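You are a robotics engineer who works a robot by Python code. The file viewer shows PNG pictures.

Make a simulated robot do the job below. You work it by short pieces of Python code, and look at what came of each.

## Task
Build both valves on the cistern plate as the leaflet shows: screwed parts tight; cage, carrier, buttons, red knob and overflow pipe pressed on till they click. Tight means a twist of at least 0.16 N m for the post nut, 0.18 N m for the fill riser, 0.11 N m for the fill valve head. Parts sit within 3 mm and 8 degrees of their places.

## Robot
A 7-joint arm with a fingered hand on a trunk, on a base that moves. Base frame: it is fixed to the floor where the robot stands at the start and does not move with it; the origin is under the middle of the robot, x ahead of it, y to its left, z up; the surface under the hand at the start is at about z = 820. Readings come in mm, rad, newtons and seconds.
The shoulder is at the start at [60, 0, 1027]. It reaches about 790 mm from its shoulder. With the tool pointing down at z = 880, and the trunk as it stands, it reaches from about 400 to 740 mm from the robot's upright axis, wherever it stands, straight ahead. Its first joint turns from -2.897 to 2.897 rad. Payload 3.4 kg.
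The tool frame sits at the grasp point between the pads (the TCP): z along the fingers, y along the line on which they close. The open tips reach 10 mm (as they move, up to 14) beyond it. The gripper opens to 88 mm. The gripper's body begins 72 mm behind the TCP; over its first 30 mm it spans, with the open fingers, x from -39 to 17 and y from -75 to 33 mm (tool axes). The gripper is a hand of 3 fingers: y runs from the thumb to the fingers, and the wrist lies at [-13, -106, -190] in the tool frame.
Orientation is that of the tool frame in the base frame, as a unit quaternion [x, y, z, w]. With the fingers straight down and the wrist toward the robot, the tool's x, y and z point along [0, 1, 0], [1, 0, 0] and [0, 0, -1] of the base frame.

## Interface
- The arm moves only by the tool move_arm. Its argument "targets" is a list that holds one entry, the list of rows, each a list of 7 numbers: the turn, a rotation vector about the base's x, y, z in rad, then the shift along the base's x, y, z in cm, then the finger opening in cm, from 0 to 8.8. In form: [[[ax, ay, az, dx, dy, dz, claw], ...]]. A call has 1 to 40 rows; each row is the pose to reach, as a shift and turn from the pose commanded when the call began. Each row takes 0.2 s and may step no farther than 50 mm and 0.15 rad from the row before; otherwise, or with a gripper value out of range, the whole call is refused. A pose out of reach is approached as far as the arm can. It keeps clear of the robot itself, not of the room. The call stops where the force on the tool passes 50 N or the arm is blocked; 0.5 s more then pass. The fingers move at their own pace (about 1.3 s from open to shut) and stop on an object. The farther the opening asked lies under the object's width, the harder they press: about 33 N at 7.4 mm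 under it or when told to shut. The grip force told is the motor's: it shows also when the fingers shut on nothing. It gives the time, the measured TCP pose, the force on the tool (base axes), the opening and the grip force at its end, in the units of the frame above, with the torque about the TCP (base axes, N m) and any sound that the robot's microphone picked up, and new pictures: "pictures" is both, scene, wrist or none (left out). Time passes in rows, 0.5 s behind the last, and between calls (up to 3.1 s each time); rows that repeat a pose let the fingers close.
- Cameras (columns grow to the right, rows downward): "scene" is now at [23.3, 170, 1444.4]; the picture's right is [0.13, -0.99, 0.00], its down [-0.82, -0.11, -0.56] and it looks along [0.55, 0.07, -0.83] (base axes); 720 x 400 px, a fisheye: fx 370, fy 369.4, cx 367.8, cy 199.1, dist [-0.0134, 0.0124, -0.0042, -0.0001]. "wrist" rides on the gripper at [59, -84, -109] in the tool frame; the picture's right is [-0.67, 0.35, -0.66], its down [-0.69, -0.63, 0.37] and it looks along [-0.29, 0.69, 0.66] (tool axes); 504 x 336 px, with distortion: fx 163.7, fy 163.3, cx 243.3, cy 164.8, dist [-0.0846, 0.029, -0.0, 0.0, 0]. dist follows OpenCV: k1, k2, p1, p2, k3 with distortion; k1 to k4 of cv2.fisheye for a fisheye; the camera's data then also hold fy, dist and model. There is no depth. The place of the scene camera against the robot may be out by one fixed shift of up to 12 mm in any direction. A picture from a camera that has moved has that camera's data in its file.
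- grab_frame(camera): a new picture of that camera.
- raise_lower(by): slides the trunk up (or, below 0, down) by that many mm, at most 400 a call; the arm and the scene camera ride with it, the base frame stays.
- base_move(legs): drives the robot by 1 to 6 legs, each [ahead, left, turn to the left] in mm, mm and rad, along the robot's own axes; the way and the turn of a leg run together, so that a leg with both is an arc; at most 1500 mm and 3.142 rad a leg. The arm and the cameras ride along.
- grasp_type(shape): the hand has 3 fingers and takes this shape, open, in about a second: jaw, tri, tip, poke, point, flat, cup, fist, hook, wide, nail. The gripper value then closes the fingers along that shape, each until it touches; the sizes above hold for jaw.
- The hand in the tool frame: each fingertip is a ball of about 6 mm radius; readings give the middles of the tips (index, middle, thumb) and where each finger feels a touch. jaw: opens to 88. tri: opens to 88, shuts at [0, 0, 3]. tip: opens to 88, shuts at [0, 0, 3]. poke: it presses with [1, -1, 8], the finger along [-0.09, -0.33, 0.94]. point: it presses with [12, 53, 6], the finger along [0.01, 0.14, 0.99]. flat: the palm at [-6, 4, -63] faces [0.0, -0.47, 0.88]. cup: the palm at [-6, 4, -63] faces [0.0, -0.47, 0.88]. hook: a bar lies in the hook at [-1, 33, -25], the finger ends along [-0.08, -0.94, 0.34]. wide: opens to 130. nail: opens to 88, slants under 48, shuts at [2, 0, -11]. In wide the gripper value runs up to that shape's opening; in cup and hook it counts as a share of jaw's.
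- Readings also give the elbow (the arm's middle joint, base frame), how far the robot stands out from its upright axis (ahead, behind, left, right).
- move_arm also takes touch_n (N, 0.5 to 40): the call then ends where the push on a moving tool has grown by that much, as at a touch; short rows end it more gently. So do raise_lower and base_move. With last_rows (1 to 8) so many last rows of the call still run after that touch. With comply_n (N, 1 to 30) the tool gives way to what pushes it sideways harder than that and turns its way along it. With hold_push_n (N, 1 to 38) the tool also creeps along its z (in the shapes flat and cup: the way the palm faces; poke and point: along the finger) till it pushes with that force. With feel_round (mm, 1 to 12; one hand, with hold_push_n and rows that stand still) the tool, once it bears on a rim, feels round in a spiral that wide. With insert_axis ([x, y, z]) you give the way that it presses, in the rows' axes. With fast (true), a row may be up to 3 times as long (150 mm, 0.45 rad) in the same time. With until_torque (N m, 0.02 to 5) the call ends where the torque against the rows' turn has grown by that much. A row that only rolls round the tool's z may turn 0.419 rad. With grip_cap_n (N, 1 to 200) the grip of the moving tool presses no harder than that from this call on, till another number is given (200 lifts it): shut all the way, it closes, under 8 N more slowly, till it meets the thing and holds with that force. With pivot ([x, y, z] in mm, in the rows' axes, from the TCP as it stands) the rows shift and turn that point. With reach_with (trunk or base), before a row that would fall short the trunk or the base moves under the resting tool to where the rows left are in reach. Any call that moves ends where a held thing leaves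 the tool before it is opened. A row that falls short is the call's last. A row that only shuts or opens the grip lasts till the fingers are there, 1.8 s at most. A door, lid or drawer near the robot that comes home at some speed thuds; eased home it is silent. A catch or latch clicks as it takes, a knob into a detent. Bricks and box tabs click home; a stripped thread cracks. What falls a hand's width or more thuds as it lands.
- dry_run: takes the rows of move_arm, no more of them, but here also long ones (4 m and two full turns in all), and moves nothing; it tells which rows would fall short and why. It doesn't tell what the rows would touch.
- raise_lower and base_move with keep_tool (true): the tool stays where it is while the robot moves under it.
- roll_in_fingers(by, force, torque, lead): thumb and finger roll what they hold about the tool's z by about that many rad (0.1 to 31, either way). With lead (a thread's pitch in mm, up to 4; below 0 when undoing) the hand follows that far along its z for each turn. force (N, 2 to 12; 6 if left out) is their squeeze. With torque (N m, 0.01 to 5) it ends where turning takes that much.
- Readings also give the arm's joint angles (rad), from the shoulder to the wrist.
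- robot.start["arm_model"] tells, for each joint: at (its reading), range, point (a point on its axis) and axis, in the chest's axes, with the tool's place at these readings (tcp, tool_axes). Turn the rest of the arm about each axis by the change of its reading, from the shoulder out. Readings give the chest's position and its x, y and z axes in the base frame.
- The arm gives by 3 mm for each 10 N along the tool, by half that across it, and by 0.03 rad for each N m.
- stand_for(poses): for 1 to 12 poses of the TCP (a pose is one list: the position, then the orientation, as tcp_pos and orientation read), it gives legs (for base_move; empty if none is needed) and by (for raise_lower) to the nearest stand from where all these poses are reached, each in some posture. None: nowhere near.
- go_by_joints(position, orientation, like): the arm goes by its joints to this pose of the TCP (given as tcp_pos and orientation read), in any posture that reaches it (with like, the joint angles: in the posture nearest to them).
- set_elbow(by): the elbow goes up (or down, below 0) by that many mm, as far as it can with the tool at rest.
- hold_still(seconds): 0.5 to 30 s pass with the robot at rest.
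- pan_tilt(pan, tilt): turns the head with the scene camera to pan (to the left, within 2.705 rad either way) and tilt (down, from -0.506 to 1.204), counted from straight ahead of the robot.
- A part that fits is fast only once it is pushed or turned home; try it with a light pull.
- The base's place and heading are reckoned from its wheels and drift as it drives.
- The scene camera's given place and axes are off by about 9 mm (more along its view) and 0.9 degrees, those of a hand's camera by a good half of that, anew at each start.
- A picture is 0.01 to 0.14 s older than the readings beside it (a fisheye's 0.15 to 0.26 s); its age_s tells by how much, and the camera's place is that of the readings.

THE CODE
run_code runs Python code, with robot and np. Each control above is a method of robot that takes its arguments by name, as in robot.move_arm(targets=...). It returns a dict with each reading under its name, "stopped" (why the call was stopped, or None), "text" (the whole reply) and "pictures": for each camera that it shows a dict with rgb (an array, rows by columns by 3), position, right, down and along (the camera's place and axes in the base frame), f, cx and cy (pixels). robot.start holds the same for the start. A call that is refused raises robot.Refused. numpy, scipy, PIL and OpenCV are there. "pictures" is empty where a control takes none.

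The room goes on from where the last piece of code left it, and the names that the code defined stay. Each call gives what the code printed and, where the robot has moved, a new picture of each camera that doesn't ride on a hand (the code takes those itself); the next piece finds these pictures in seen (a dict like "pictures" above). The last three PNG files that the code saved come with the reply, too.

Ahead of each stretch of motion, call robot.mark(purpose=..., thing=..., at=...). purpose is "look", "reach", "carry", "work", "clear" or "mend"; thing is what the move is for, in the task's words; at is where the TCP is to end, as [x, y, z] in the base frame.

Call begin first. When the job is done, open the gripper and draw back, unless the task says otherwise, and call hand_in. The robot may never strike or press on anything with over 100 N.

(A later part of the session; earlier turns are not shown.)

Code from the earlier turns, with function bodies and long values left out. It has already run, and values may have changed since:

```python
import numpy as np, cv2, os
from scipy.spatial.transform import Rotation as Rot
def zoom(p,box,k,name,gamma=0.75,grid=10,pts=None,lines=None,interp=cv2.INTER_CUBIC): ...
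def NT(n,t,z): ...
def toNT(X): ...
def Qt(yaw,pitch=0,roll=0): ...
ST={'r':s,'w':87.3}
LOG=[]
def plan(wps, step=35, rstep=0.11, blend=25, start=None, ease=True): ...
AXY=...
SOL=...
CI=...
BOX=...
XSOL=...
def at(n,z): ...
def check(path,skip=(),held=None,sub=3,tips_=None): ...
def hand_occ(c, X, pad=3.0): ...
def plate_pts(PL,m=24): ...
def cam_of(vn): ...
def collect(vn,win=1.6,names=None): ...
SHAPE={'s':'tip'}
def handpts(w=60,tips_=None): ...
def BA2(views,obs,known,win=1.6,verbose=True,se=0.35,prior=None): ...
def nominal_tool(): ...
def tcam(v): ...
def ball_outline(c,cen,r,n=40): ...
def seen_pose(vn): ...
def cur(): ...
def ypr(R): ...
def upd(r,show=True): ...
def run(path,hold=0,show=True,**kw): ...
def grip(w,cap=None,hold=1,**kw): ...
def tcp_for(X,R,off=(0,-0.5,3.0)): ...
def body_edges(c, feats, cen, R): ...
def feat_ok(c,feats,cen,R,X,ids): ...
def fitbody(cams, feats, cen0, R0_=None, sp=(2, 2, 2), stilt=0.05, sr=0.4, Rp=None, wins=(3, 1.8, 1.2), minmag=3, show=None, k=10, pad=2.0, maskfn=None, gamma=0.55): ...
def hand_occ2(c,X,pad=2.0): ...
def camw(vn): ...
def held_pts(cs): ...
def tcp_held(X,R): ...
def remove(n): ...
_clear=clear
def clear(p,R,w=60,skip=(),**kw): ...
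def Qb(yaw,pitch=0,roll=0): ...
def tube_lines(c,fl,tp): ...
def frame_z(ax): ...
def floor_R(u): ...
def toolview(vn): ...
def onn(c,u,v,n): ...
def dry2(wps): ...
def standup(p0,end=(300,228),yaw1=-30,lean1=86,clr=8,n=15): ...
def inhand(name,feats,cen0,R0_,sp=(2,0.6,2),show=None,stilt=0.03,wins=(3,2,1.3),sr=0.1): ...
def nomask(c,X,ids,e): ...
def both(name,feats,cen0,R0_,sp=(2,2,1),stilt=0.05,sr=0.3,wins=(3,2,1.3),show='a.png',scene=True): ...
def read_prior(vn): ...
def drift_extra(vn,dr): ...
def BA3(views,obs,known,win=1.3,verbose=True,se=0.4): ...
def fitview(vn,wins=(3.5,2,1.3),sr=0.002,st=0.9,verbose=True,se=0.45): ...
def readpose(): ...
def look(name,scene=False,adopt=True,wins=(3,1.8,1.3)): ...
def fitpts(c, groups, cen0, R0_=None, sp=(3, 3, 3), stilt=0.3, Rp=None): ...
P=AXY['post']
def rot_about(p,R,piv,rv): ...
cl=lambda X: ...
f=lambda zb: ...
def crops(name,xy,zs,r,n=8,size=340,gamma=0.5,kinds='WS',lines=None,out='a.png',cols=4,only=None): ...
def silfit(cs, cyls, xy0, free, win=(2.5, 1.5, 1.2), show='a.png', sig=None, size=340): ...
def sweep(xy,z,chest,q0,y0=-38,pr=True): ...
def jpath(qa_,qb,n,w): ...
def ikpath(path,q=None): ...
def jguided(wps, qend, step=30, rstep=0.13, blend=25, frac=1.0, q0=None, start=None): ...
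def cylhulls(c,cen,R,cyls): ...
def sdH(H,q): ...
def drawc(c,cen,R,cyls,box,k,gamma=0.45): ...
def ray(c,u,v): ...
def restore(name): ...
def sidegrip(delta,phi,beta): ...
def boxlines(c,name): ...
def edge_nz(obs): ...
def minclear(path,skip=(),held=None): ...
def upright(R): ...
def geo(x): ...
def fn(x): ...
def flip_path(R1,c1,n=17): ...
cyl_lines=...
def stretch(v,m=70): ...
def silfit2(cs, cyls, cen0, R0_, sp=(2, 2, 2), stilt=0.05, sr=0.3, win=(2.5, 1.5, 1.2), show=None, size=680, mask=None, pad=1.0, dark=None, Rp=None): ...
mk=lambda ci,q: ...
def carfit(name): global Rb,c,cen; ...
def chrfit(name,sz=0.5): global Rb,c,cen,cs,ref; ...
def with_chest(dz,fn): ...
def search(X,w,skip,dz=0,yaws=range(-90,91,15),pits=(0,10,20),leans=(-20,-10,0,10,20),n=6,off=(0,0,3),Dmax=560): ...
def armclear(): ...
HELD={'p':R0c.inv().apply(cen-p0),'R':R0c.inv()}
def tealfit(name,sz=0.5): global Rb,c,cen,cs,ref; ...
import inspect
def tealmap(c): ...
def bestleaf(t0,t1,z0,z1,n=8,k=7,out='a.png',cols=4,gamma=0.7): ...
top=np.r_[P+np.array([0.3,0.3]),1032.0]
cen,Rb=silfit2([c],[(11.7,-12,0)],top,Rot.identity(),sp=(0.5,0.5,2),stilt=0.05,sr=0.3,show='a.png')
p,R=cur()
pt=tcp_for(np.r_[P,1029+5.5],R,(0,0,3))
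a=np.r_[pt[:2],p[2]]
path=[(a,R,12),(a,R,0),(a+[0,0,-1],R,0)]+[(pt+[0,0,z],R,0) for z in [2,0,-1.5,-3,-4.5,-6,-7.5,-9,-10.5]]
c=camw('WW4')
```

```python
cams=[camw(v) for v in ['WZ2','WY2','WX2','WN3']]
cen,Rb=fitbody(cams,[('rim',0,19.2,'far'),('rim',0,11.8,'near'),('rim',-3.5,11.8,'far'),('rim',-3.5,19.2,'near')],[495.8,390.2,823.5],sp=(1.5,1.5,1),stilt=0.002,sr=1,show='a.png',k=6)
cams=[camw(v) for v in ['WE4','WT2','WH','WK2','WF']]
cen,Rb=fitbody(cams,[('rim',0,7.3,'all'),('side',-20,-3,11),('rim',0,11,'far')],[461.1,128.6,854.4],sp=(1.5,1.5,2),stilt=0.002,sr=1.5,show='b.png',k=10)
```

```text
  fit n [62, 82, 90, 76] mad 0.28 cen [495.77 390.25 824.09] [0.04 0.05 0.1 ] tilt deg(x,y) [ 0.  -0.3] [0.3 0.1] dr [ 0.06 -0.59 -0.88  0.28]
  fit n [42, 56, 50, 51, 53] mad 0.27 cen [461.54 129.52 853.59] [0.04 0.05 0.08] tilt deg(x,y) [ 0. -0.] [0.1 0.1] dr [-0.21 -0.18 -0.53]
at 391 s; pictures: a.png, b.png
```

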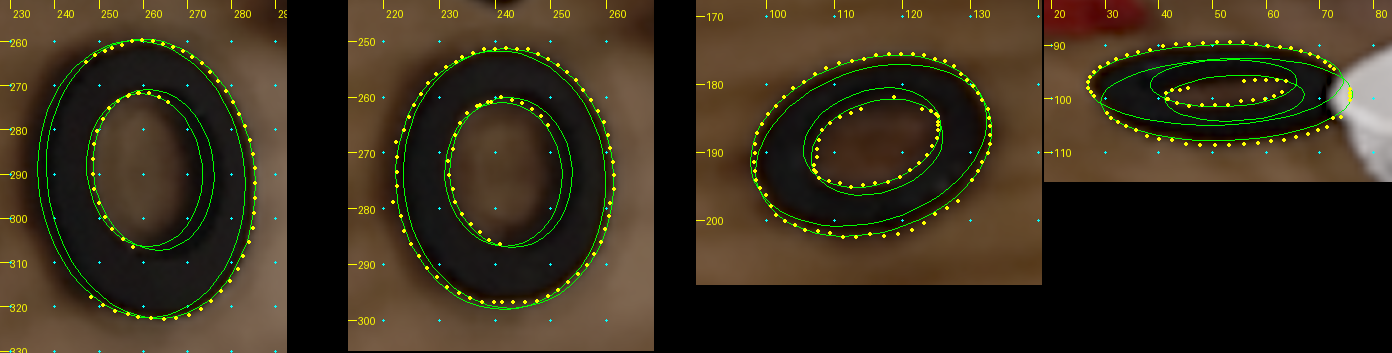

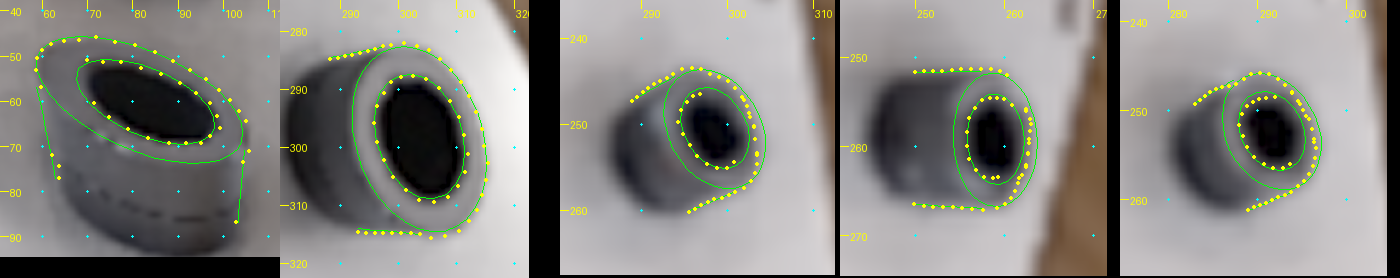

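```python
AXY['inlet']=np.array([461.5,129.5]); SOL['inlet']=[(10.8,831,853.8)]; AXY['washer']=np.array([495.8,390.25]); SOL['washer']=[(19.4,820,824.2)]
AXY['teal2']=P.copy(); SOL['teal2']=[(12,1010,1027.2)]
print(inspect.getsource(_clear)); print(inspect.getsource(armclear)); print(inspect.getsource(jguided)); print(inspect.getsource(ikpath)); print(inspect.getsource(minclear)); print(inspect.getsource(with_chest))
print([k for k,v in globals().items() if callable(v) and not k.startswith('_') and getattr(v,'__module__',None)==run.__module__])
```

```text
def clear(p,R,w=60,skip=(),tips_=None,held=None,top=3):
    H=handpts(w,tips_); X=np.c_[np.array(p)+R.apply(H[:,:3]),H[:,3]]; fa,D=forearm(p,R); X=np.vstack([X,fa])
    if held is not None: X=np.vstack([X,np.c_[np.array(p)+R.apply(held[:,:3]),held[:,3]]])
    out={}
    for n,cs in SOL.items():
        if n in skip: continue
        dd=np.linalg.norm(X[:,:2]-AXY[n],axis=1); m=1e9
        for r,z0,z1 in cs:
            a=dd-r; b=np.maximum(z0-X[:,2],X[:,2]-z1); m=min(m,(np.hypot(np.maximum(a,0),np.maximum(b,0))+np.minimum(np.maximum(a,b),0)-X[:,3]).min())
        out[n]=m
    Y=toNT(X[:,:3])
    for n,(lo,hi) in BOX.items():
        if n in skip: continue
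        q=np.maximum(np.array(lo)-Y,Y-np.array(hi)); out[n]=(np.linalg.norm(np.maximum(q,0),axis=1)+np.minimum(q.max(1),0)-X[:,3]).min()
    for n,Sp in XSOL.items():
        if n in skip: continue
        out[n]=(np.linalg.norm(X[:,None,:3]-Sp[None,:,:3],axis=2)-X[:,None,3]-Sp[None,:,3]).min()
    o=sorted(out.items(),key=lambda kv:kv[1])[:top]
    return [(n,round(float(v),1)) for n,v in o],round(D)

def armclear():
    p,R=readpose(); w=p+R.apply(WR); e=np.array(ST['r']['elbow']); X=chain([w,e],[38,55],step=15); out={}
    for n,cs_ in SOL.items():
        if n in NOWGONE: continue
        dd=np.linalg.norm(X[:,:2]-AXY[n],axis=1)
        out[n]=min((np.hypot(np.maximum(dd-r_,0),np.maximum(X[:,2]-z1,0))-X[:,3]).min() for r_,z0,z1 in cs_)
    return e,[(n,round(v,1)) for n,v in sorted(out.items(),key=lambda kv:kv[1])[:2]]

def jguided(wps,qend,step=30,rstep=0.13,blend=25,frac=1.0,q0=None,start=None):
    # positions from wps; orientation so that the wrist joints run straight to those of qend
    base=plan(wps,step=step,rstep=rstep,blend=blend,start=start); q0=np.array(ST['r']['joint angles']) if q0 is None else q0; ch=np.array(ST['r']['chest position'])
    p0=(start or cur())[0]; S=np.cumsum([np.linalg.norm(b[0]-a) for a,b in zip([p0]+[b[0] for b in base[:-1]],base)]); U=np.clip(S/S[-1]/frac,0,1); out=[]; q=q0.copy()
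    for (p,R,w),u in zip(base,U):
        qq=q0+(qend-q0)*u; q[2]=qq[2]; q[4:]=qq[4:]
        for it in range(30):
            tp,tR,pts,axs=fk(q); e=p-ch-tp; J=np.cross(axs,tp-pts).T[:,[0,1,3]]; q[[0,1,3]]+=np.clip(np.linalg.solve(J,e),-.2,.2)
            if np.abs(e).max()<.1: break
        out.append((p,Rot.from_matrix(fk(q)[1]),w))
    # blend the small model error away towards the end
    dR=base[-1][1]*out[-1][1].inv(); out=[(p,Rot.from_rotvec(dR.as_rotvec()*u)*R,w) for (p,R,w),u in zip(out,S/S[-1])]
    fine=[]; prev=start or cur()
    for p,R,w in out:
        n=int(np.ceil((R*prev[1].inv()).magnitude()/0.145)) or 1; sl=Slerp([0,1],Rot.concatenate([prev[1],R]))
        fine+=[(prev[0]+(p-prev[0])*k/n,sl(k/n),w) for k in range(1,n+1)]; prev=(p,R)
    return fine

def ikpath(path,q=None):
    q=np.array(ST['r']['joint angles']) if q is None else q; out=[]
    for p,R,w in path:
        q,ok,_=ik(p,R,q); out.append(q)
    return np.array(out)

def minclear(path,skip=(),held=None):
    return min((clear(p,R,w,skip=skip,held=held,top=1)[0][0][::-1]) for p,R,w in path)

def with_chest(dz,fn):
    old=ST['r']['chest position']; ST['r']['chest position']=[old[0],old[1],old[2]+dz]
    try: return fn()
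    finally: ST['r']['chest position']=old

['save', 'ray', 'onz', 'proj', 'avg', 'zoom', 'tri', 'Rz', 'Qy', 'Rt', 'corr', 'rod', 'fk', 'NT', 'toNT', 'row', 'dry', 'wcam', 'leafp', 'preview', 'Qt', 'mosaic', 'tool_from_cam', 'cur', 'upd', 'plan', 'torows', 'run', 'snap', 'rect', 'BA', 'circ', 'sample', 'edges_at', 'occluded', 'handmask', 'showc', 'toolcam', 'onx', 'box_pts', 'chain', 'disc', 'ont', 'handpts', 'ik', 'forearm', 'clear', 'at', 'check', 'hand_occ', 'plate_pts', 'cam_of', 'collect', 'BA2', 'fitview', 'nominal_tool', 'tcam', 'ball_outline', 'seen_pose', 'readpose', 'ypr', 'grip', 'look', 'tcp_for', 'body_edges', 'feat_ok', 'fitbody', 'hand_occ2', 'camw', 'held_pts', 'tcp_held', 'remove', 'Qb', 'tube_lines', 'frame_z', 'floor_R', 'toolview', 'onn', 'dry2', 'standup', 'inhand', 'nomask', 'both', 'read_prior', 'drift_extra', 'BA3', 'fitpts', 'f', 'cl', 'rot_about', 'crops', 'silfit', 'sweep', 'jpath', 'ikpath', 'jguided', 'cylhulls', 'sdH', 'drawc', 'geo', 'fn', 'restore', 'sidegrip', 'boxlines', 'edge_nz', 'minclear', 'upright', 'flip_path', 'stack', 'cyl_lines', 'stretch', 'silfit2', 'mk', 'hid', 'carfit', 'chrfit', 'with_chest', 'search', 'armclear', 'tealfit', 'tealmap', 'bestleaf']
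at 391 s; pictures: none, as the robot has not moved
```

```python
for dz in (0,-80):
    print('dz',dz,'washer'); res=search(np.r_[AXY['washer'],826],48,('washer',),dz=dz,yaws=range(-60,91,15),pits=(0,),leans=(0,),n=11,Dmax=700)
    print('inlet'); res=search(np.r_[AXY['inlet'],838],48,('washer','inlet','plate'),dz=dz,yaws=range(-60,91,15),pits=(0,),leans=(0,),n=11,Dmax=700)
```

```text
dz 0 washer
   (29.0, 0, 0, 0, [('head', 29.0), ('carrier2', 29.5), ('chrome2', 30.3)], 470)
   (23.4, -15, 0, 0, [('head', 23.4), ('wallL', 24.0), ('knob', 30.9)], 487)
   (8.5, -30, 0, 0, [('wallL', 8.5), ('head', 19.3), ('knob', 23.2)], 510)
   (2.5, 15, 0, 0, [('carrier2', 2.5), ('chrome2', 2.7), ('teal2', 16.7)], 460)
   (0.4, 90, 0, 0, [('teal2', 0.4), ('chrome2', 0.9), ('purple2', 1.4)], 529)
   (-0.0, -45, 0, 0, [('wallL', -0.0), ('panel', 11.4), ('knob', 15.4)], 536)
   (-5.0, -60, 0, 0, [('wallL', -5.0), ('panel', 4.2), ('knob', 8.1)], 564)
   (-9.4, 75, 0, 0, [('chrome2', -9.4), ('teal2', -8.6), ('carrier2', 0.4)], 503)
   (-21.6, 30, 0, 0, [('chrome2', -21.6), ('carrier2', -20.1), ('teal2', -7.6)], 459)
   (-21.7, 60, 0, 0, [('chrome2', -21.7), ('teal2', -20.7), ('carrier2', -19.7)], 482)
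   (-32.8, 45, 0, 0, [('chrome2', -32.8), ('carrier2', -29.1), ('teal2', -22.3)], 467)
inlet
   (41.6, -15, 0, 0, [('rsock', 41.6), ('osock', 48.9), ('purple2', 49.1)], 295)
   (40.5, 0, 0, 0, [('osock', 40.5), ('rsock', 49.5), ('carrier2', 75.3)], 290)
   (31.8, 15, 0, 0, [('osock', 31.8), ('rsock', 57.2), ('cage2', 78.9)], 295)
   (23.9, 30, 0, 0, [('osock', 23.9), ('rsock', 51.5), ('cage2', 74.3)], 309)
   (22.2, -30, 0, 0, [('purple2', 22.2), ('nut2', 22.7), ('piston', 26.6)], 308)
   (19.9, 90, 0, 0, [('osock', 19.9), ('rsock', 21.8), ('cage2', 59.9)], 409)
   (17.5, 45, 0, 0, [('osock', 17.5), ('rsock', 43.4), ('cage2', 67.7)], 330)
   (15.5, 75, 0, 0, [('osock', 15.5), ('rsock', 27.0), ('cage2', 59.4)], 382)
   (14.4, 60, 0, 0, [('osock', 14.4), ('rsock', 34.7), ('cage2', 62.2)], 355)
   (-0.7, -45, 0, 0, [('nut2', -0.7), ('piston', -0.4), ('purple2', 3.5)], 328)
   (-4.9, -60, 0, 0, [('piston', -4.9), ('nut2', -3.3), ('post', 0.4)], 353)
dz -80 washer
   (29.0, 0, 0, 0, [('head', 29.0), ('carrier2', 29.5), ('chrome2', 29.9)], 461)
   (23.4, -15, 0, 0, [('head', 23.4), ('wallL', 24.0), ('knob', 30.9)], 478)
   (8.5, -30, 0, 0, [('wallL', 8.5), ('head', 19.3), ('knob', 23.2)], 502)
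   (2.5, 15, 0, 0, [('carrier2', 2.5), ('chrome2', 2.7), ('teal2', 16.7)], 451)
   (-0.0, -45, 0, 0, [('wallL', -0.0), ('panel', 11.4), ('knob', 15.4)], 528)
   (-5.0, -60, 0, 0, [('wallL', -5.0), ('panel', 4.2), ('knob', 8.1)], 556)
   (-8.9, 90, 0, 0, [('teal2', -8.9), ('chrome2', -8.7), ('purple2', 1.4)], 521)
   (-16.2, 75, 0, 0, [('teal2', -16.2), ('chrome2', -14.6), ('carrier2', -4.9)], 495)
   (-21.6, 30, 0, 0, [('chrome2', -21.6), ('carrier2', -20.1), ('teal2', -7.6)], 450)
   (-26.5, 60, 0, 0, [('teal2', -26.5), ('chrome2', -24.6), ('carrier2', -19.7)], 473)
   (-32.8, 45, 0, 0, [('chrome2', -32.8), ('carrier2', -29.1), ('teal2', -25.7)], 457)
inlet
   (41.6, -15, 0, 0, [('rsock', 41.6), ('osock', 48.9), ('purple2', 49.1)], 283)
   (40.5, 0, 0, 0, [('osock', 40.5), ('rsock', 49.5), ('carrier2', 75.3)], 278)
   (31.8, 15, 0, 0, [('osock', 31.8), ('rsock', 57.2), ('cage2', 78.9)], 284)
   (23.9, 30, 0, 0, [('osock', 23.9), ('rsock', 51.5), ('cage2', 74.3)], 298)
   (22.2, -30, 0, 0, [('purple2', 22.2), ('nut2', 22.7), ('piston', 26.6)], 297)
   (19.9, 90, 0, 0, [('osock', 19.9), ('rsock', 21.8), ('cage2', 59.9)], 400)
   (17.5, 45, 0, 0, [('osock', 17.5), ('rsock', 43.4), ('cage2', 67.7)], 319)
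   (15.5, 75, 0, 0, [('osock', 15.5), ('rsock', 27.0), ('cage2', 59.4)], 373)
   (14.4, 60, 0, 0, [('osock', 14.4), ('rsock', 34.7), ('cage2', 62.2)], 345)
   (-0.7, -45, 0, 0, [('nut2', -0.7), ('piston', -0.4), ('purple2', 3.5)], 318)
   (-4.9, -60, 0, 0, [('piston', -4.9), ('nut2', -3.3), ('post', 0.4)], 344)
at 391 s; pictures: none, as the robot has not moved
```

```python
p,R=cur()
Rw=Qt(-5,0,0); Xw=np.r_[AXY['washer'],820.]
pre=Xw+[0,0,48]
path=plan([(p+[0,0,22],R,8),(p+[25,55,32],Qt(-30,0,8),40),(Xw+[0,5,170],Qt(-10,0,2),60),(pre,Rw,70)],step=38,rstep=0.11,blend=25)
print(check(path[2:],skip=('teal2',)) ); print(minclear(path[1:])); Qs=ikpath(path); print(Qs[[0,len(Qs)//2,-1]].round(2))
print(dry2(path))
```

```text
rows 8 D 371 471 [('panel', (0.4, 4)), ('chrome2', (18.3, 0)), ('carrier2', (28.1, 0)), ('wallL', (32.3, 4)), ('table', (38.5, 7))] | every row is in reach
(0.4, True)
(0.6, 'panel')
[[ 0.95 -0.47  1.61  2.05 -0.1   0.62  1.35]
 [ 1.47 -1.47  1.26  1.51  1.65  1.23  0.18]
 [ 1.43 -1.47  1.56  1.54  1.71  0.93  0.06]]
every row is in reach
at 394 s; pictures: scene
```

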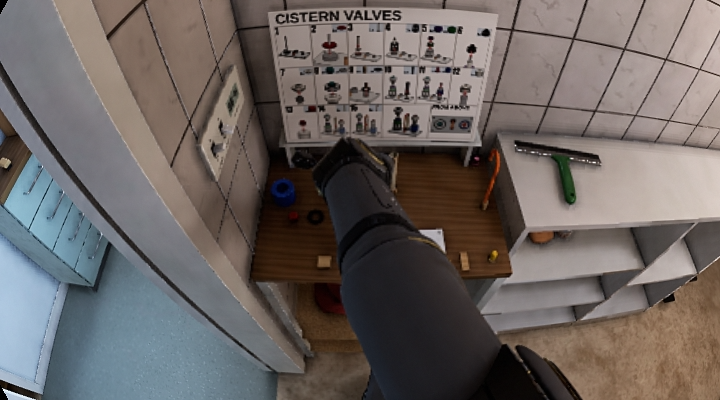

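```python
from scipy.optimize import minimize
def optpath(first,vias,last,skip=(),held=None,want=22,iters=250,step=38,rstep=0.11,blend=25,skip0=1,skip1=0,start=None,free_rot=True,seed=0):
    # vias: list of (p,(yaw,pitch,lean),w); first/last: fixed waypoint lists
    rng=np.random.default_rng(seed)
    x0=np.array([[*v[0],*v[1]] for v in vias],float)
    def mk_(x): return first+[(v[:3],Qt(*v[3:]),w[2]) for v,w in zip(x,vias)]+last
    def cost(x):
        W=mk_(x); pa=plan(W,step=22,rstep=0.07,blend=blend,start=start,ease=False)
        cs=np.array([clear(p,R,w,skip=skip,held=held,top=1)[0][0][1] for p,R,w in pa[skip0:len(pa)-skip1]])
        Ps=[(start or cur())[0]]+[w[0] for w in W]; Rs=[(start or cur())[1]]+[w[1] for w in W]
        Ln=sum(np.linalg.norm(np.array(a)-b)+150*(ra*rb.inv()).magnitude() for a,b,ra,rb in zip(Ps[1:],Ps[:-1],Rs[1:],Rs[:-1]))
        d=np.maximum(want-cs,0); return d.max()*8+d.mean()*8+Ln*0.25,cs.min(),Ln
    best=cost(x0); x=x0; s=np.array([14,14,14,5,2*free_rot,3*free_rot])
    for i in range(iters):
        y=x+rng.normal(size=x.shape)*s*(rng.random(x.shape)<0.5)*(1-0.75*i/iters); c_=cost(y)
        if c_[0]<best[0]: best,x=c_,y
    print('  vias',x.round(0).tolist(),'min clear',best[1],'len',round(best[2]))
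    return plan(mk_(x),step=step,rstep=rstep,blend=blend,start=start)
import time; t0=time.time()
p,R=cur()
path=optpath([(p+[0,0,18],R,8)],[(p+[35,45,25],(-28,0,8),40),(Xw+[5,-15,110],(-5,0,2),60)],[(pre,Rw,70)],skip0=1,want=22)
print(time.time()-t0); print(check(path,skip=('teal2',))); print([clear(*a,top=1)[0][0] for a in path])
for r_ in LOG:
    if 360<r_.get('clock',0)<366: print(r_['elbow'],r_['joint angles'])
```

```text
vias [[446.0, 290.0, 1051.0, -34.0, 0.0, 12.0], [478.0, 362.0, 927.0, -12.0, 1.0, 5.0]] min clear 22.2 len 363
13.03208041191101
rows 9 D 349 469 [('chrome2', (15.3, 0)), ('carrier2', (17.0, 0)), ('panel', (33.2, 5)), ('wallL', (37.6, 8)), ('table', (38.5, 8))] | every row is in reach
(15.3, True)
[('teal2', 14.8), ('chrome2', 23.7), ('chrome2', 25.8), ('chrome2', 28.3), ('chrome2', 26.7), ('chrome2', 28.8), ('chrome2', 35.2), ('wallL', 41.6), ('wallL', 37.6)]
[196.5, 243.5, 1132.9] [1.831, -1.415, 2.047, 1.047, 0.499, 0.927, 1.632]
[213.3, 237.8, 1124.9] [1.904, -1.475, 2.124, 0.942, 0.429, 0.909, 1.71]
[215.1, 236.1, 1119.4] [1.911, -1.478, 2.135, 0.932, 0.415, 0.908, 1.723]
[215.1, 236.1, 1119.4] [1.911, -1.478, 2.136, 0.932, 0.414, 0.908, 1.723]
[207.7, 237.6, 1132.5] [1.887, -1.438, 2.128, 0.979, 0.414, 0.909, 1.7]
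at 396 s; pictures: scene
```

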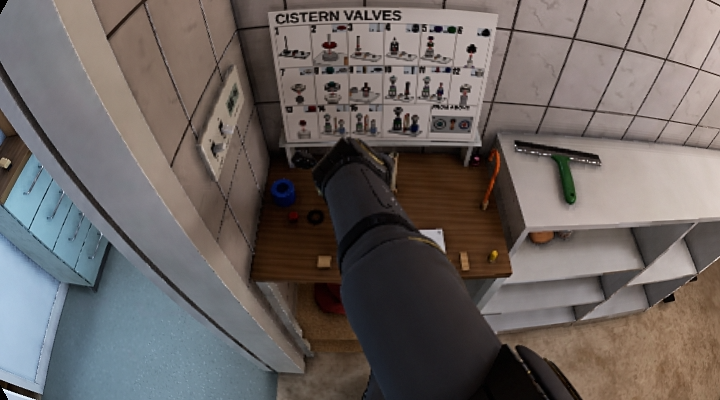

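```python
robot.mark(purpose='reach',thing='black washer',at=list(Xw+[0,0,4]))
r=run(path); print(armclear())
r=robot.grasp_type(shape='nail'); upd(r); SHAPE['s']='nail'; ST['w']=88
look('X4',scene=True); c=camw('WX4')
WF=[('rim',0,19.3,'far'),('rim',0,11.3,'near'),('rim',-3.8,11.1,'far'),('rim',-3.8,19.4,'near')]
cen,Rb=fitbody([c],WF,[495.8,390.25,824.1],sp=(1.5,1.5,0.1),stilt=0.002,sr=0.3,show='a.png',k=6)
zoom(c,(0,0,504,336),2,'b.png')
```

```text
t 398.3 stop: None | tcp [494.71542556 388.00187517 865.1       ] ypr [-4.94  0.08  0.09] F [0.3, 0.6, -0.9] T [0.01, -0.01, -0.02] w 68.9 g 0.1
   > joints allow a turn about the tool's z of: [1.047, -0.175]
   q [1.766, -1.011, 2.456, 1.503, 0.178, 0.333, 0.794] chest z 1112.6 tips [[-0.1, 40.8, 2.7], [-7.5, -3.3, -40.1], [0.3, -40.6, 2.5]]
   read-est [-1.1 -2.2 -2.9] [0.0013 0.0015 0.001 ]
(array([ 167.4,  224.1, 1227.1]), [('chrome2', np.float64(55.1)), ('carrier2', np.float64(59.1))])
t 399.2 stop: None | tcp [494.61542556 388.10187517 865.2       ] ypr [-4.78  0.08  0.09] F [-0.6, 0.1, 0.5] T [0.0, -0.02, 0.0] w 85.8 g 0.1
   q [1.766, -1.009, 2.456, 1.503, 0.176, 0.332, 0.794] chest z 1112.6 tips [[-0.1, 48.2, 2.0], [-7.5, -3.3, -40.1], [0.5, -49.8, 1.2]]
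  WX4 n 158 6 mad 0.19 rot [ 0.0003  0.0008 -0.0003] tr [0.9 0.2 0.1] [0.26 0.29 0.27]
  seen [495.  388.2 865.7] [-4.84  0.12  0.12] seen-est [-0.78 -2.08 -2.28] [0.0018 0.0024 0.0027] seen-read [0.4 0.1 0.5]
  fit n [84] mad 0.14 cen [495.99 390.16 824.1 ] [0.15 0.1  0.1 ] tilt deg(x,y) [-0. -0.] [0.1 0.1] dr [-0.   -0.45 -0.08 -0.15]
at 399 s; pictures: scene, a.png, b.png
```

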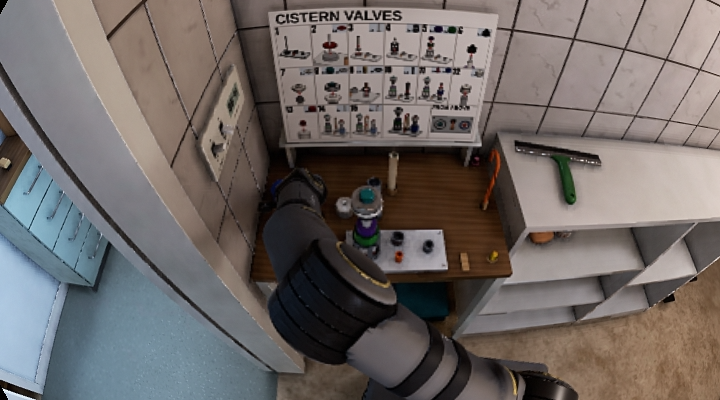

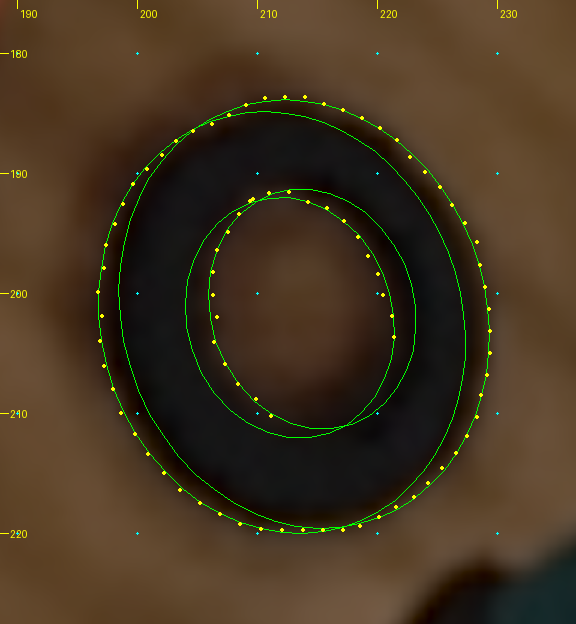

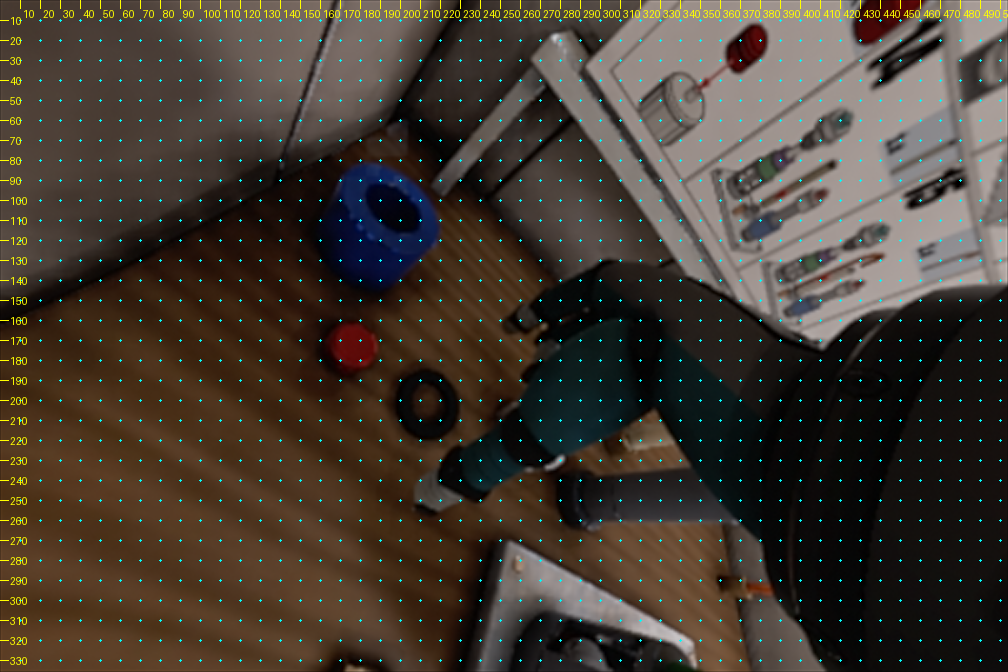

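```python
Xw=np.array([495.9,390.2,820.])
path=plan([(Xw+[0,0,30],Rw,60),(Xw+[0,0,15],Rw,47)],step=12,blend=5)
path=[(a,b,w) for (a,b,_),w in zip(path,np.linspace(70,47,len(path)))]
r=run(path,hold=2)
look('Y4'); c=camw('WY4')
cen,Rb=fitbody([c],WF,[495.8,390.25,824.1],sp=(1.5,1.5,0.1),stilt=0.002,sr=0.3,show='a.png',k=6)
p,R=cur(); print('washer in tool',R.inv().apply(cen-p).round(2))
zoom(c,(180,140,300,260),8,'b.png',gamma=0.5)
```

```text
t 400.8 stop: None | tcp [496.01542556 391.30187517 836.5       ] ypr [-4.78  0.08  0.09] F [0.2, -0.6, -0.1] T [0.0, -0.03, 0.02] w 46.5 g 0.1
   > mean force: [-0.4, -0.06, -0.12]
   > joints allow a turn about the tool's z of: [0.873, -0.175]
   q [1.782, -1.096, 2.473, 1.457, 0.202, 0.298, 0.813] chest z 1112.6 tips [[-0.2, 28.4, -11.0], [-7.5, -3.3, -40.1], [-0.6, -30.3, -10.1]]
   read-est [0.1 1.1 1.5] [0.0013 0.0015 0.0038]
  WY4 n 156 7 mad 0.19 rot [-0.0023  0.0023 -0.0016] tr [ 0.7  0.1 -1.1] [0.2  0.22 0.25]
  seen [496.3 391.3 835.4] [-4.9   0.16  0.  ] seen-est [0.45 1.07 0.37] [-0.0003  0.0028  0.0018] seen-read [ 0.3 -0.  -1.1]
  fit n [60] mad 0.16 cen [496.09 390.24 824.1 ] [0.16 0.14 0.1 ] tilt deg(x,y) [-0. -0.] [0.1 0.1] dr [ 0.   -0.12 -0.07 -0.08]
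washer in tool [-0.98 -0.36 11.27]
at 401 s; pictures: scene, a.png, b.png
```

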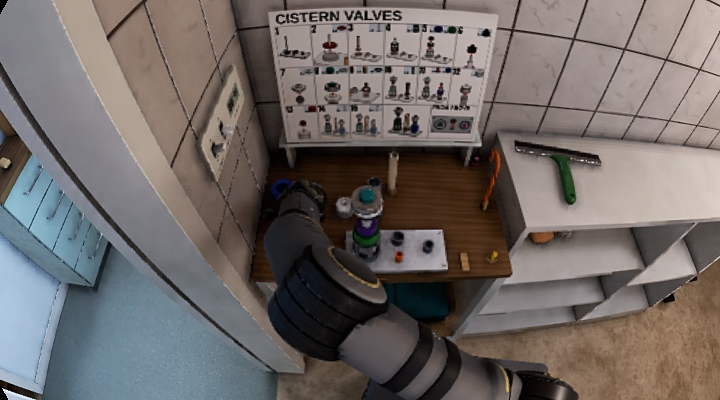

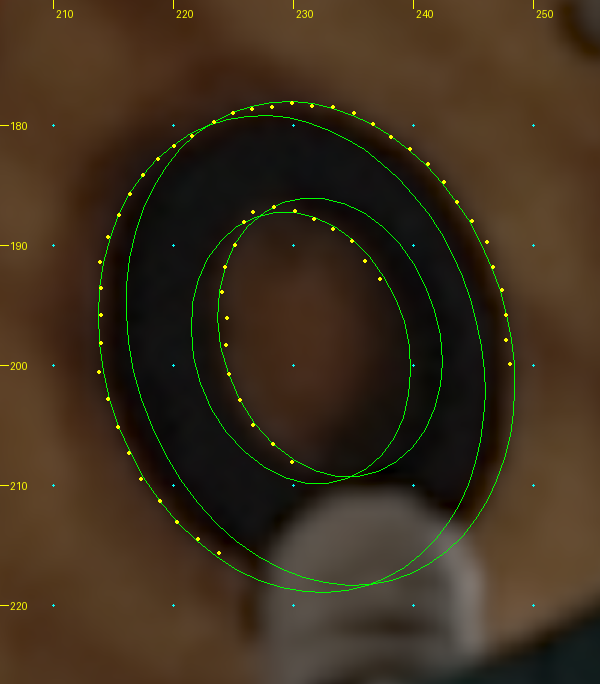

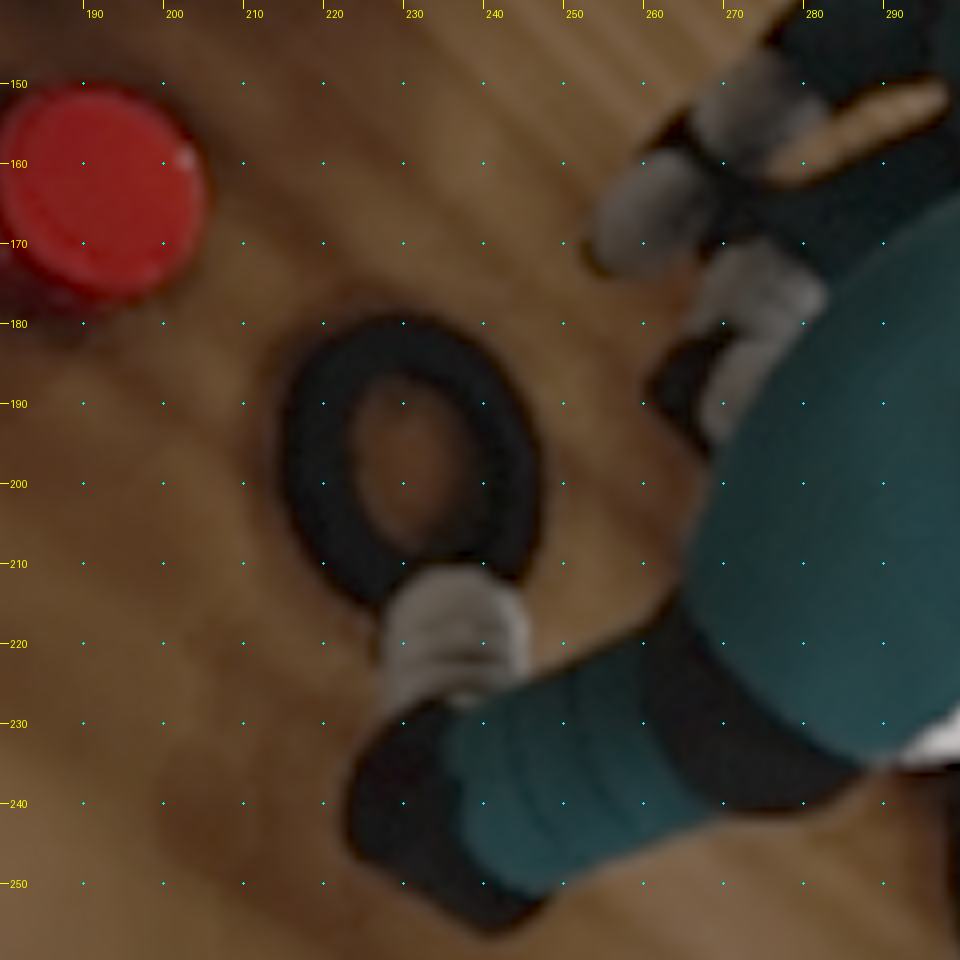

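```python
p,R=cur()
tg=np.r_[(cen-R.apply([-0.4,-0.9,0]))[:2],0]
robot.mark(purpose='reach',thing='black washer',at=list(tg+[0,0,815]))
path=[(tg+[0,0,z],R,47) for z in [830,825,821,819,817.5,816,814.5,813,811.5]]
r=run(path,touch_n=3)
look('Z4'); c=camw('WZ4')
cen,Rb=fitbody([c],WF,[495.8,390.25,824.1],sp=(1.5,1.5,0.1),stilt=0.002,sr=0.3,show='a.png',k=6)
p,R=cur(); print('washer in tool',R.inv().apply(cen-p).round(2))
zoom(c,(200,140,300,260),8,'b.png',gamma=0.5)
```

```text
t 403.2 stop: stopped in row 9: the force on the tool changed by as much as was asked; the commanded pose now lies on the row's line, as far along as the tool got | tcp [498.11542556 390.50187517 816.3       ] ypr [-4.78  0.08  0.09] F [1.3, -0.1, 1.6] T [-0.01, 0.06, -0.04] w 47.4 g 0.1
   > touch: [[3.4, 28.4, -3.8], -, [-3.0, -26.6, -3.7]]
   > joints allow a turn about the tool's z of: [0.873, 0.0]
   > stopped in row 9: the force on the tool changed by as much as was asked; the commanded pose now lies on the row's line, as far along as the tool got
   q [1.798, -1.152, 2.484, 1.428, 0.216, 0.276, 0.82] chest z 1112.6 tips [[-0.4, 30.1, -10.8], [-8.3, -3.1, -38.7], [-0.4, -29.8, -11.3]]
  WZ4 n 131 6 mad 0.17 rot [-0.0021  0.002  -0.0016] tr [ 0.5  0.2 -0.3] [0.16 0.21 0.24]
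  seen [497.9 390.7 815.8] [-4.86  0.22  0.  ] seen-est [-0.18  0.15 -0.46] [-0.0018  0.0024 -0.0014] seen-read [-0.2  0.1 -0.5]
  fit n [19] mad 0.12 cen [496.24 390.07 824.1 ] [0.27 0.32 0.1 ] tilt deg(x,y) [ 0. -0.] [0.1 0.1] dr [ 0.08 -0.03 -0.18  0.01]
washer in tool [-0.34 -1.8  -8.26]
at 403 s; pictures: scene, a.png, b.png
```

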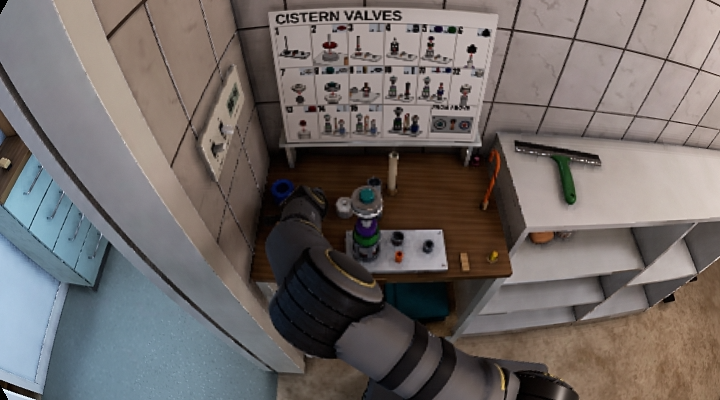

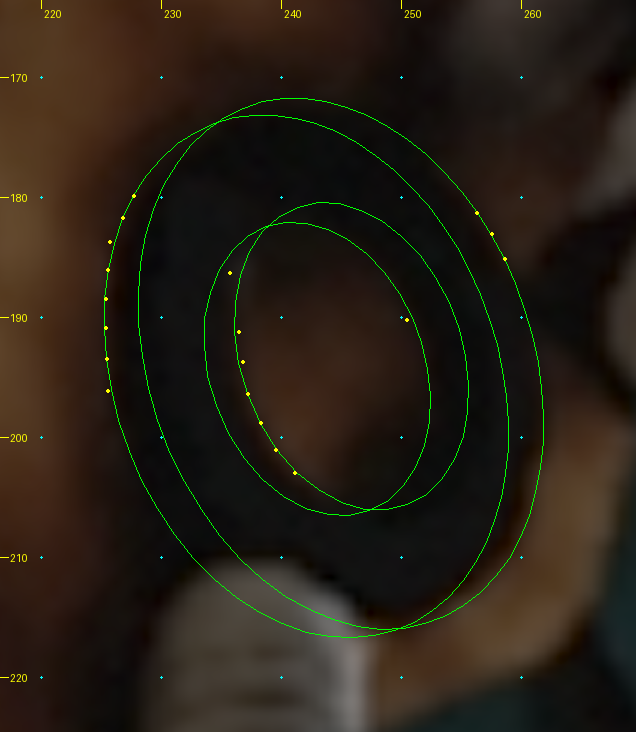

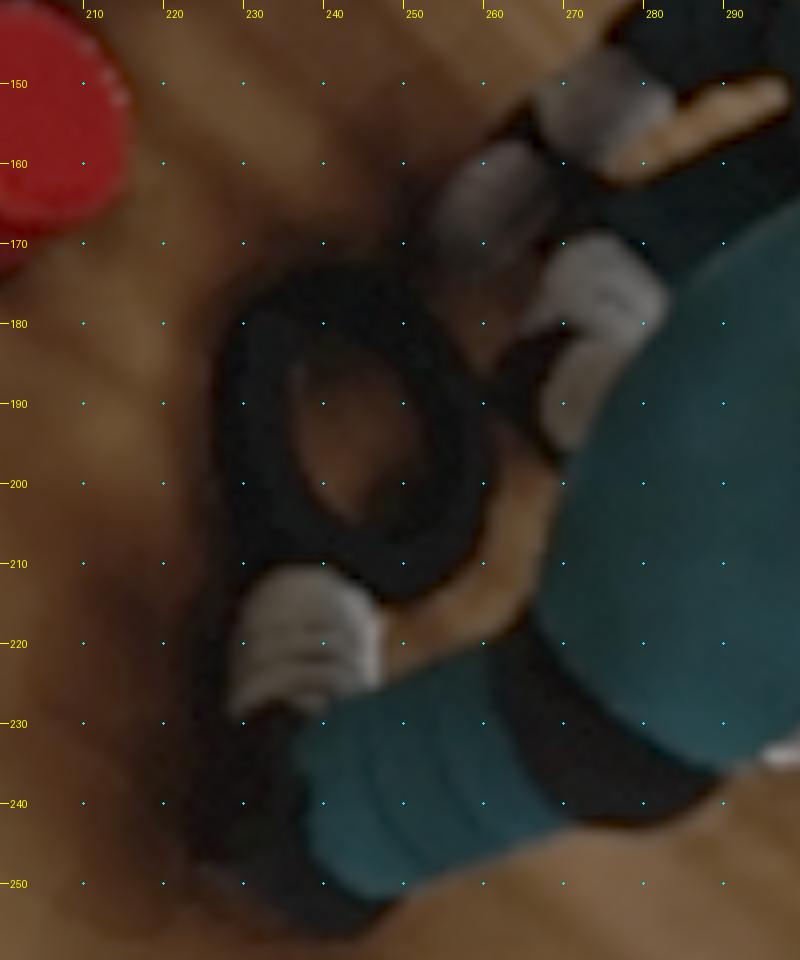

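```python
p,R=cur()
robot.mark(purpose='reach',thing='black washer',at=list(p))
r=run([(p,R,22)],hold=2,grip_cap_n=5,hold_push_n=3)
look('A5'); c=camw('WA5')
zoom(c,(200,140,300,260),8,'b.png',gamma=0.45)
```

```text
t 405.1 stop: None | tcp [497.51542556 390.40187517 816.1       ] ypr [-4.78 -0.17  0.15] F [0.6, -0.2, 2.7] T [0.02, -0.03, 0.0] w 33.1 g 4.9
   > mean force: [0.58, 0.17, 3.71]
   > touch: [[2.3, 19.0, -8.0], -, [1.5, -17.4, -9.8]]
   > joints allow a turn about the tool's z of: [0.873, 0.0]
   q [1.794, -1.155, 2.482, 1.429, 0.218, 0.271, 0.824] chest z 1112.6 tips [[1.6, 22.8, -11.0], [-7.3, -3.6, -47.1], [1.0, -21.3, -12.6]]
  WA5 n 127 5 mad 0.16 rot [-0.0023  0.0016  0.0002] tr [ 0.6 -0.1 -0.5] [0.16 0.21 0.24]
  seen [497.8 390.5 815.1] [-4.81 -0.04  0.08] seen-est [ 0.28  0.06 -1.04] [-0.0016  0.0021 -0.0006] seen-read [ 0.3  0.1 -1. ]
at 405 s; pictures: scene, b.png
```

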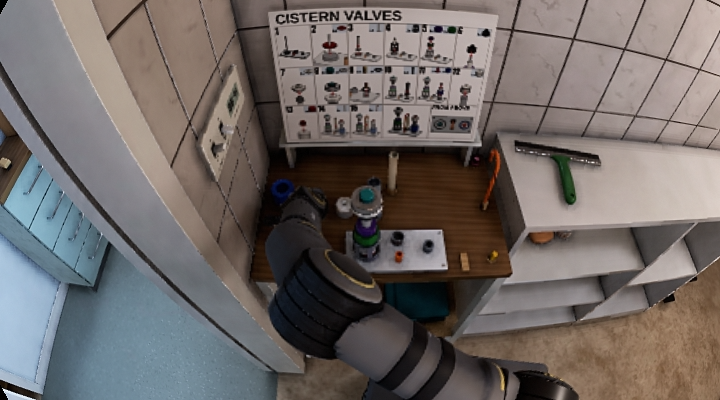

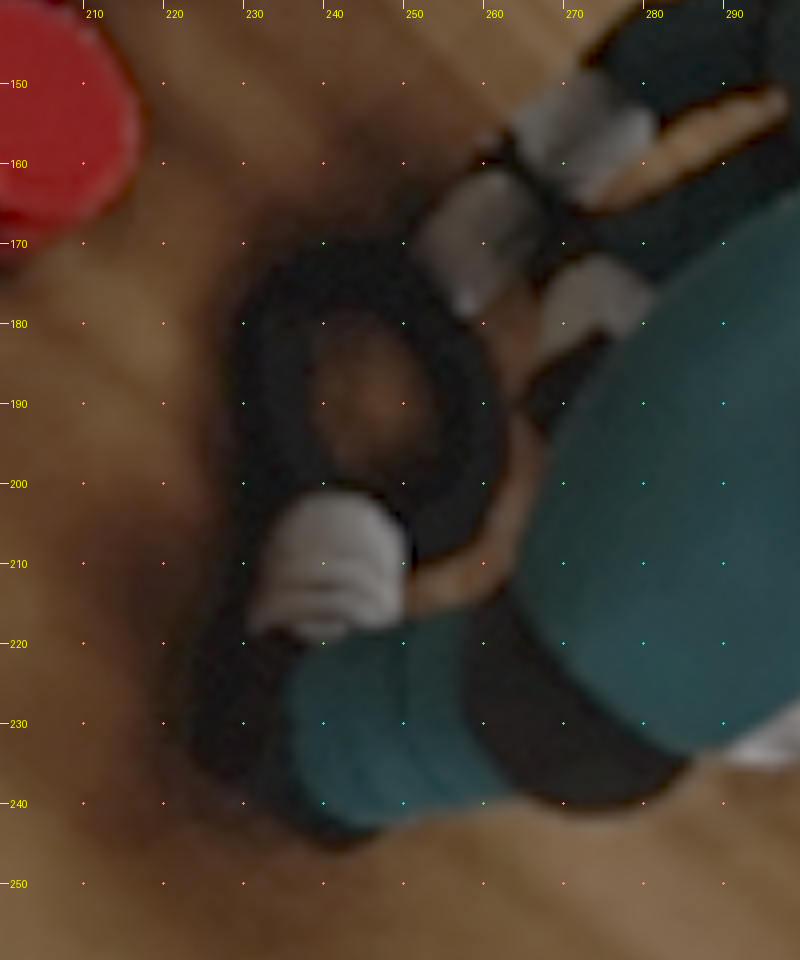

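```python
p,R=cur()
robot.mark(purpose='carry',thing='black washer',at=list(p+[0,0,40]))
r=run([(p+[0,0,z],R,22) for z in (6,14,22,30,38)],hold=0)
look('B5'); c=camw('WB5'); p,R=cur()
WF=[('rim',0,19.3,'far'),('rim',0,11.1,'near'),('rim',-3.8,11.0,'far'),('rim',-3.8,19.3,'near')]
cen,Rb=fitbody([c],WF,p+R.apply([0,0.5,-10]),sp=(1.5,1.,1.5),stilt=0.1,sr=0.15,show='a.png',k=8,Rp=R,minmag=2)
print('washer in tool',R.inv().apply(cen-p).round(2),(R.inv()*Rb).apply([0,0,1]).round(3))
zoom(c,(200,140,300,260),8,'b.png',gamma=0.45)
```

```text
t 406.7 stop: None | tcp [496.51542556 389.10187517 852.4       ] ypr [-4.94  0.15  0.17] F [0.4, 0.3, 0.0] T [0.01, -0.01, -0.01] w 31.8 g 5.7
   > touch: [[0.8, 19.2, -9.0], -, [1.1, -17.8, -9.3]]
   > joints allow a turn about the tool's z of: [1.047, -0.175]
   q [1.773, -1.054, 2.457, 1.477, 0.208, 0.319, 0.785] chest z 1112.6 tips [[0.7, 22.0, -9.7], [-7.8, -1.4, -48.3], [1.0, -21.3, -12.6]]
   read-est [-1.3 -1.4 -0.7] [ 0.0012  0.0036 -0.0022]
  WB5 n 126 6 mad 0.19 rot [0.0012 0.0001 0.0013] tr [ 1.1  0.1 -0.5] [0.25 0.28 0.3 ]
  seen [497.1 390.  851.4] [-4.84  0.12  0.24] seen-est [-0.73 -0.46 -1.63] [ 0.0024  0.0031 -0.0005] seen-read [ 0.5  0.9 -1. ]
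  fit n [48] mad 0.13 cen [498.34 390.52 859.75] [1.07 0.39 1.15] tilt deg(x,y) [0.6 0.6] [0.9 0.8] dr [-0.15  0.11  0.1  -0.17]
washer in tool [ 0.38  1.31 -8.31] [ 0.013  0.01  -1.   ]
at 407 s; pictures: scene, a.png, b.png
```

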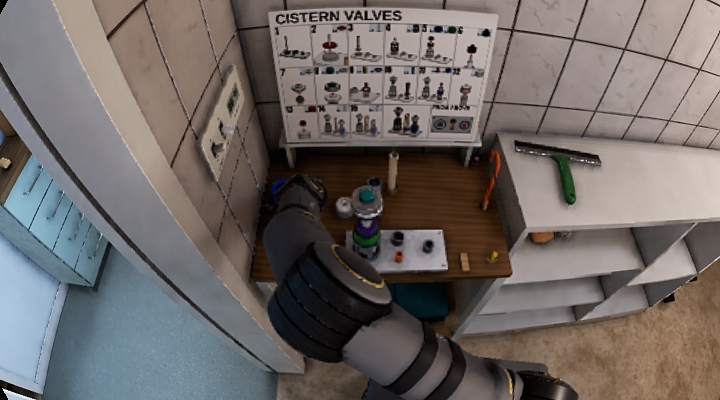

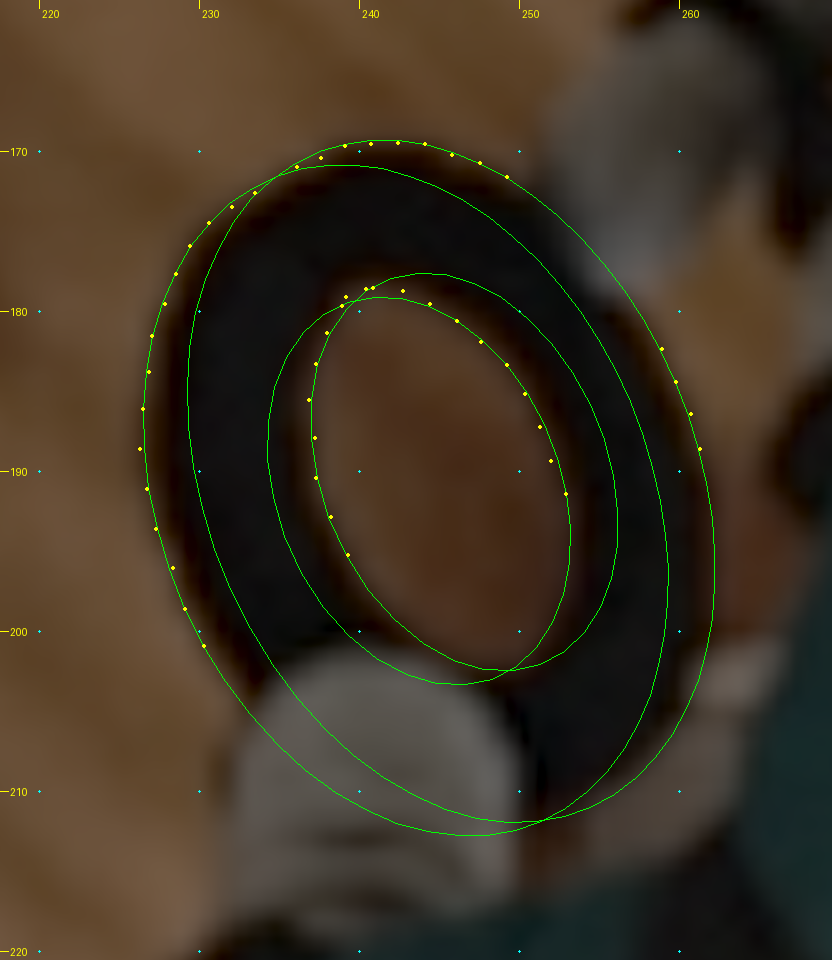

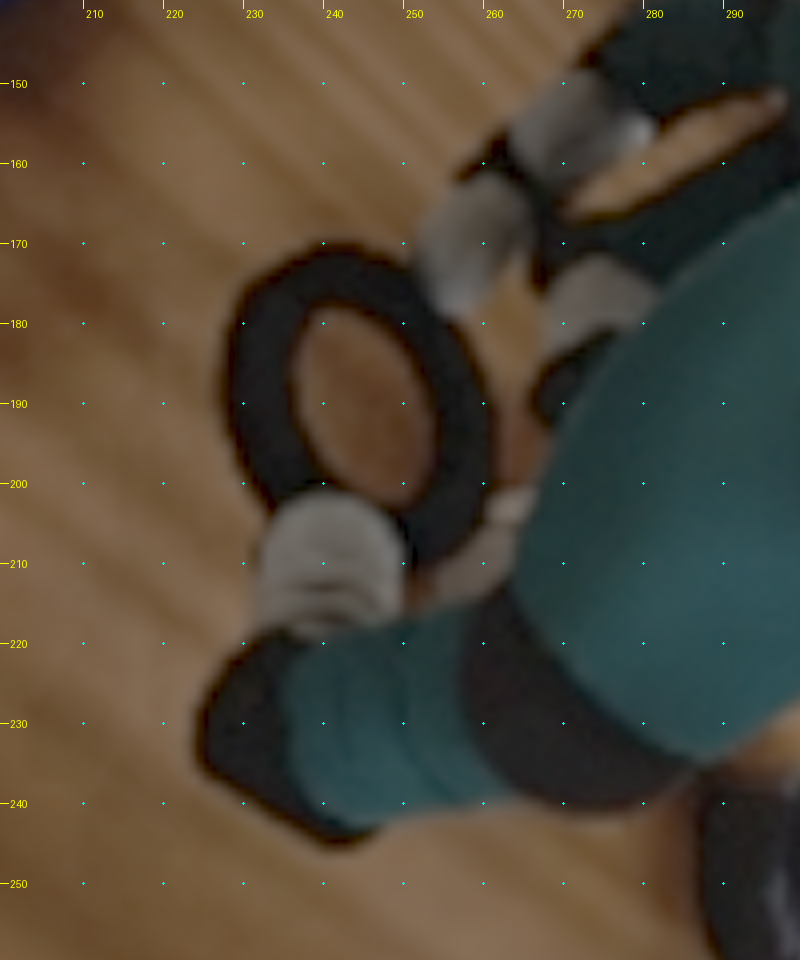

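```python
remove('washer')
HELD['p']=np.array([0.7,0.8,-9.1]); HELD['R']=R.inv()*Rb
hp=held_pts([(19.4,-4,0)])
Rp_=Qt(-5,0,0); IN=AXY['inlet']
pre=tcp_held(np.r_[IN,853.6+4+6],Rp_)
p,R=cur()
path=optpath([(p+[0,-3,20],R,22)],[(NT(560,235,965),(-5,0,0),22),(NT(555,140,990),(-5,0,0),22),(NT(505,45,940),(-5,0,0),22)],[(pre+[0,0,25],Rp_,22),(pre,Rp_,22)],held=hp,skip=('inlet',),want=22,step=27,iters=300,free_rot=False,skip0=0)
print(check(path,held=hp)); print([clear(*a,top=1,held=hp)[0][0] for a in path]); print(ikpath(path)[::3].round(2))
```

```text
vias [[522.0, 308.0, 967.0, -4.0, 0.0, 0.0], [518.0, 247.0, 982.0, -4.0, 0.0, 0.0], [482.0, 186.0, 941.0, -4.0, 0.0, 0.0]] min clear 13.7 len 410
rows 17 D 284 469 [('inlet', (-0.6, 16)), ('plate', (13.7, 16)), ('chrome2', (21.2, 3)), ('carrier2', (21.5, 9)), ('riser', (22.3, 9))] | every row is in reach
(-0.6, True)
[('head', 33.6), ('chrome2', 35.2), ('chrome2', 23.3), ('chrome2', 22.8), ('teal2', 30.4), ('riser', 28.2), ('riser', 24.0), ('carrier2', 24.5), ('carrier2', 22.3), ('carrier2', 23.7), ('teal2', 31.3), ('chrome2', 26.7), ('chrome2', 29.0), ('inlet', 38.6), ('inlet', 18.5), ('inlet', 3.4), ('inlet', -0.6)]
[[ 1.43 -1.47  1.57  1.55  1.72  0.92  0.04]
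 [ 1.45 -1.47  1.47  1.67  1.76  1.04 -0.14]
 [ 1.49 -1.47  1.38  1.81  1.8   1.16 -0.33]
 [ 1.44 -1.47  1.43  2.05  1.86  1.14 -0.56]
 [ 1.39 -1.47  1.59  2.28  2.02  1.06 -0.8 ]
 [ 1.44 -1.47  1.79  2.36  2.26  1.   -1.01]]
at 407 s; pictures: scene
```

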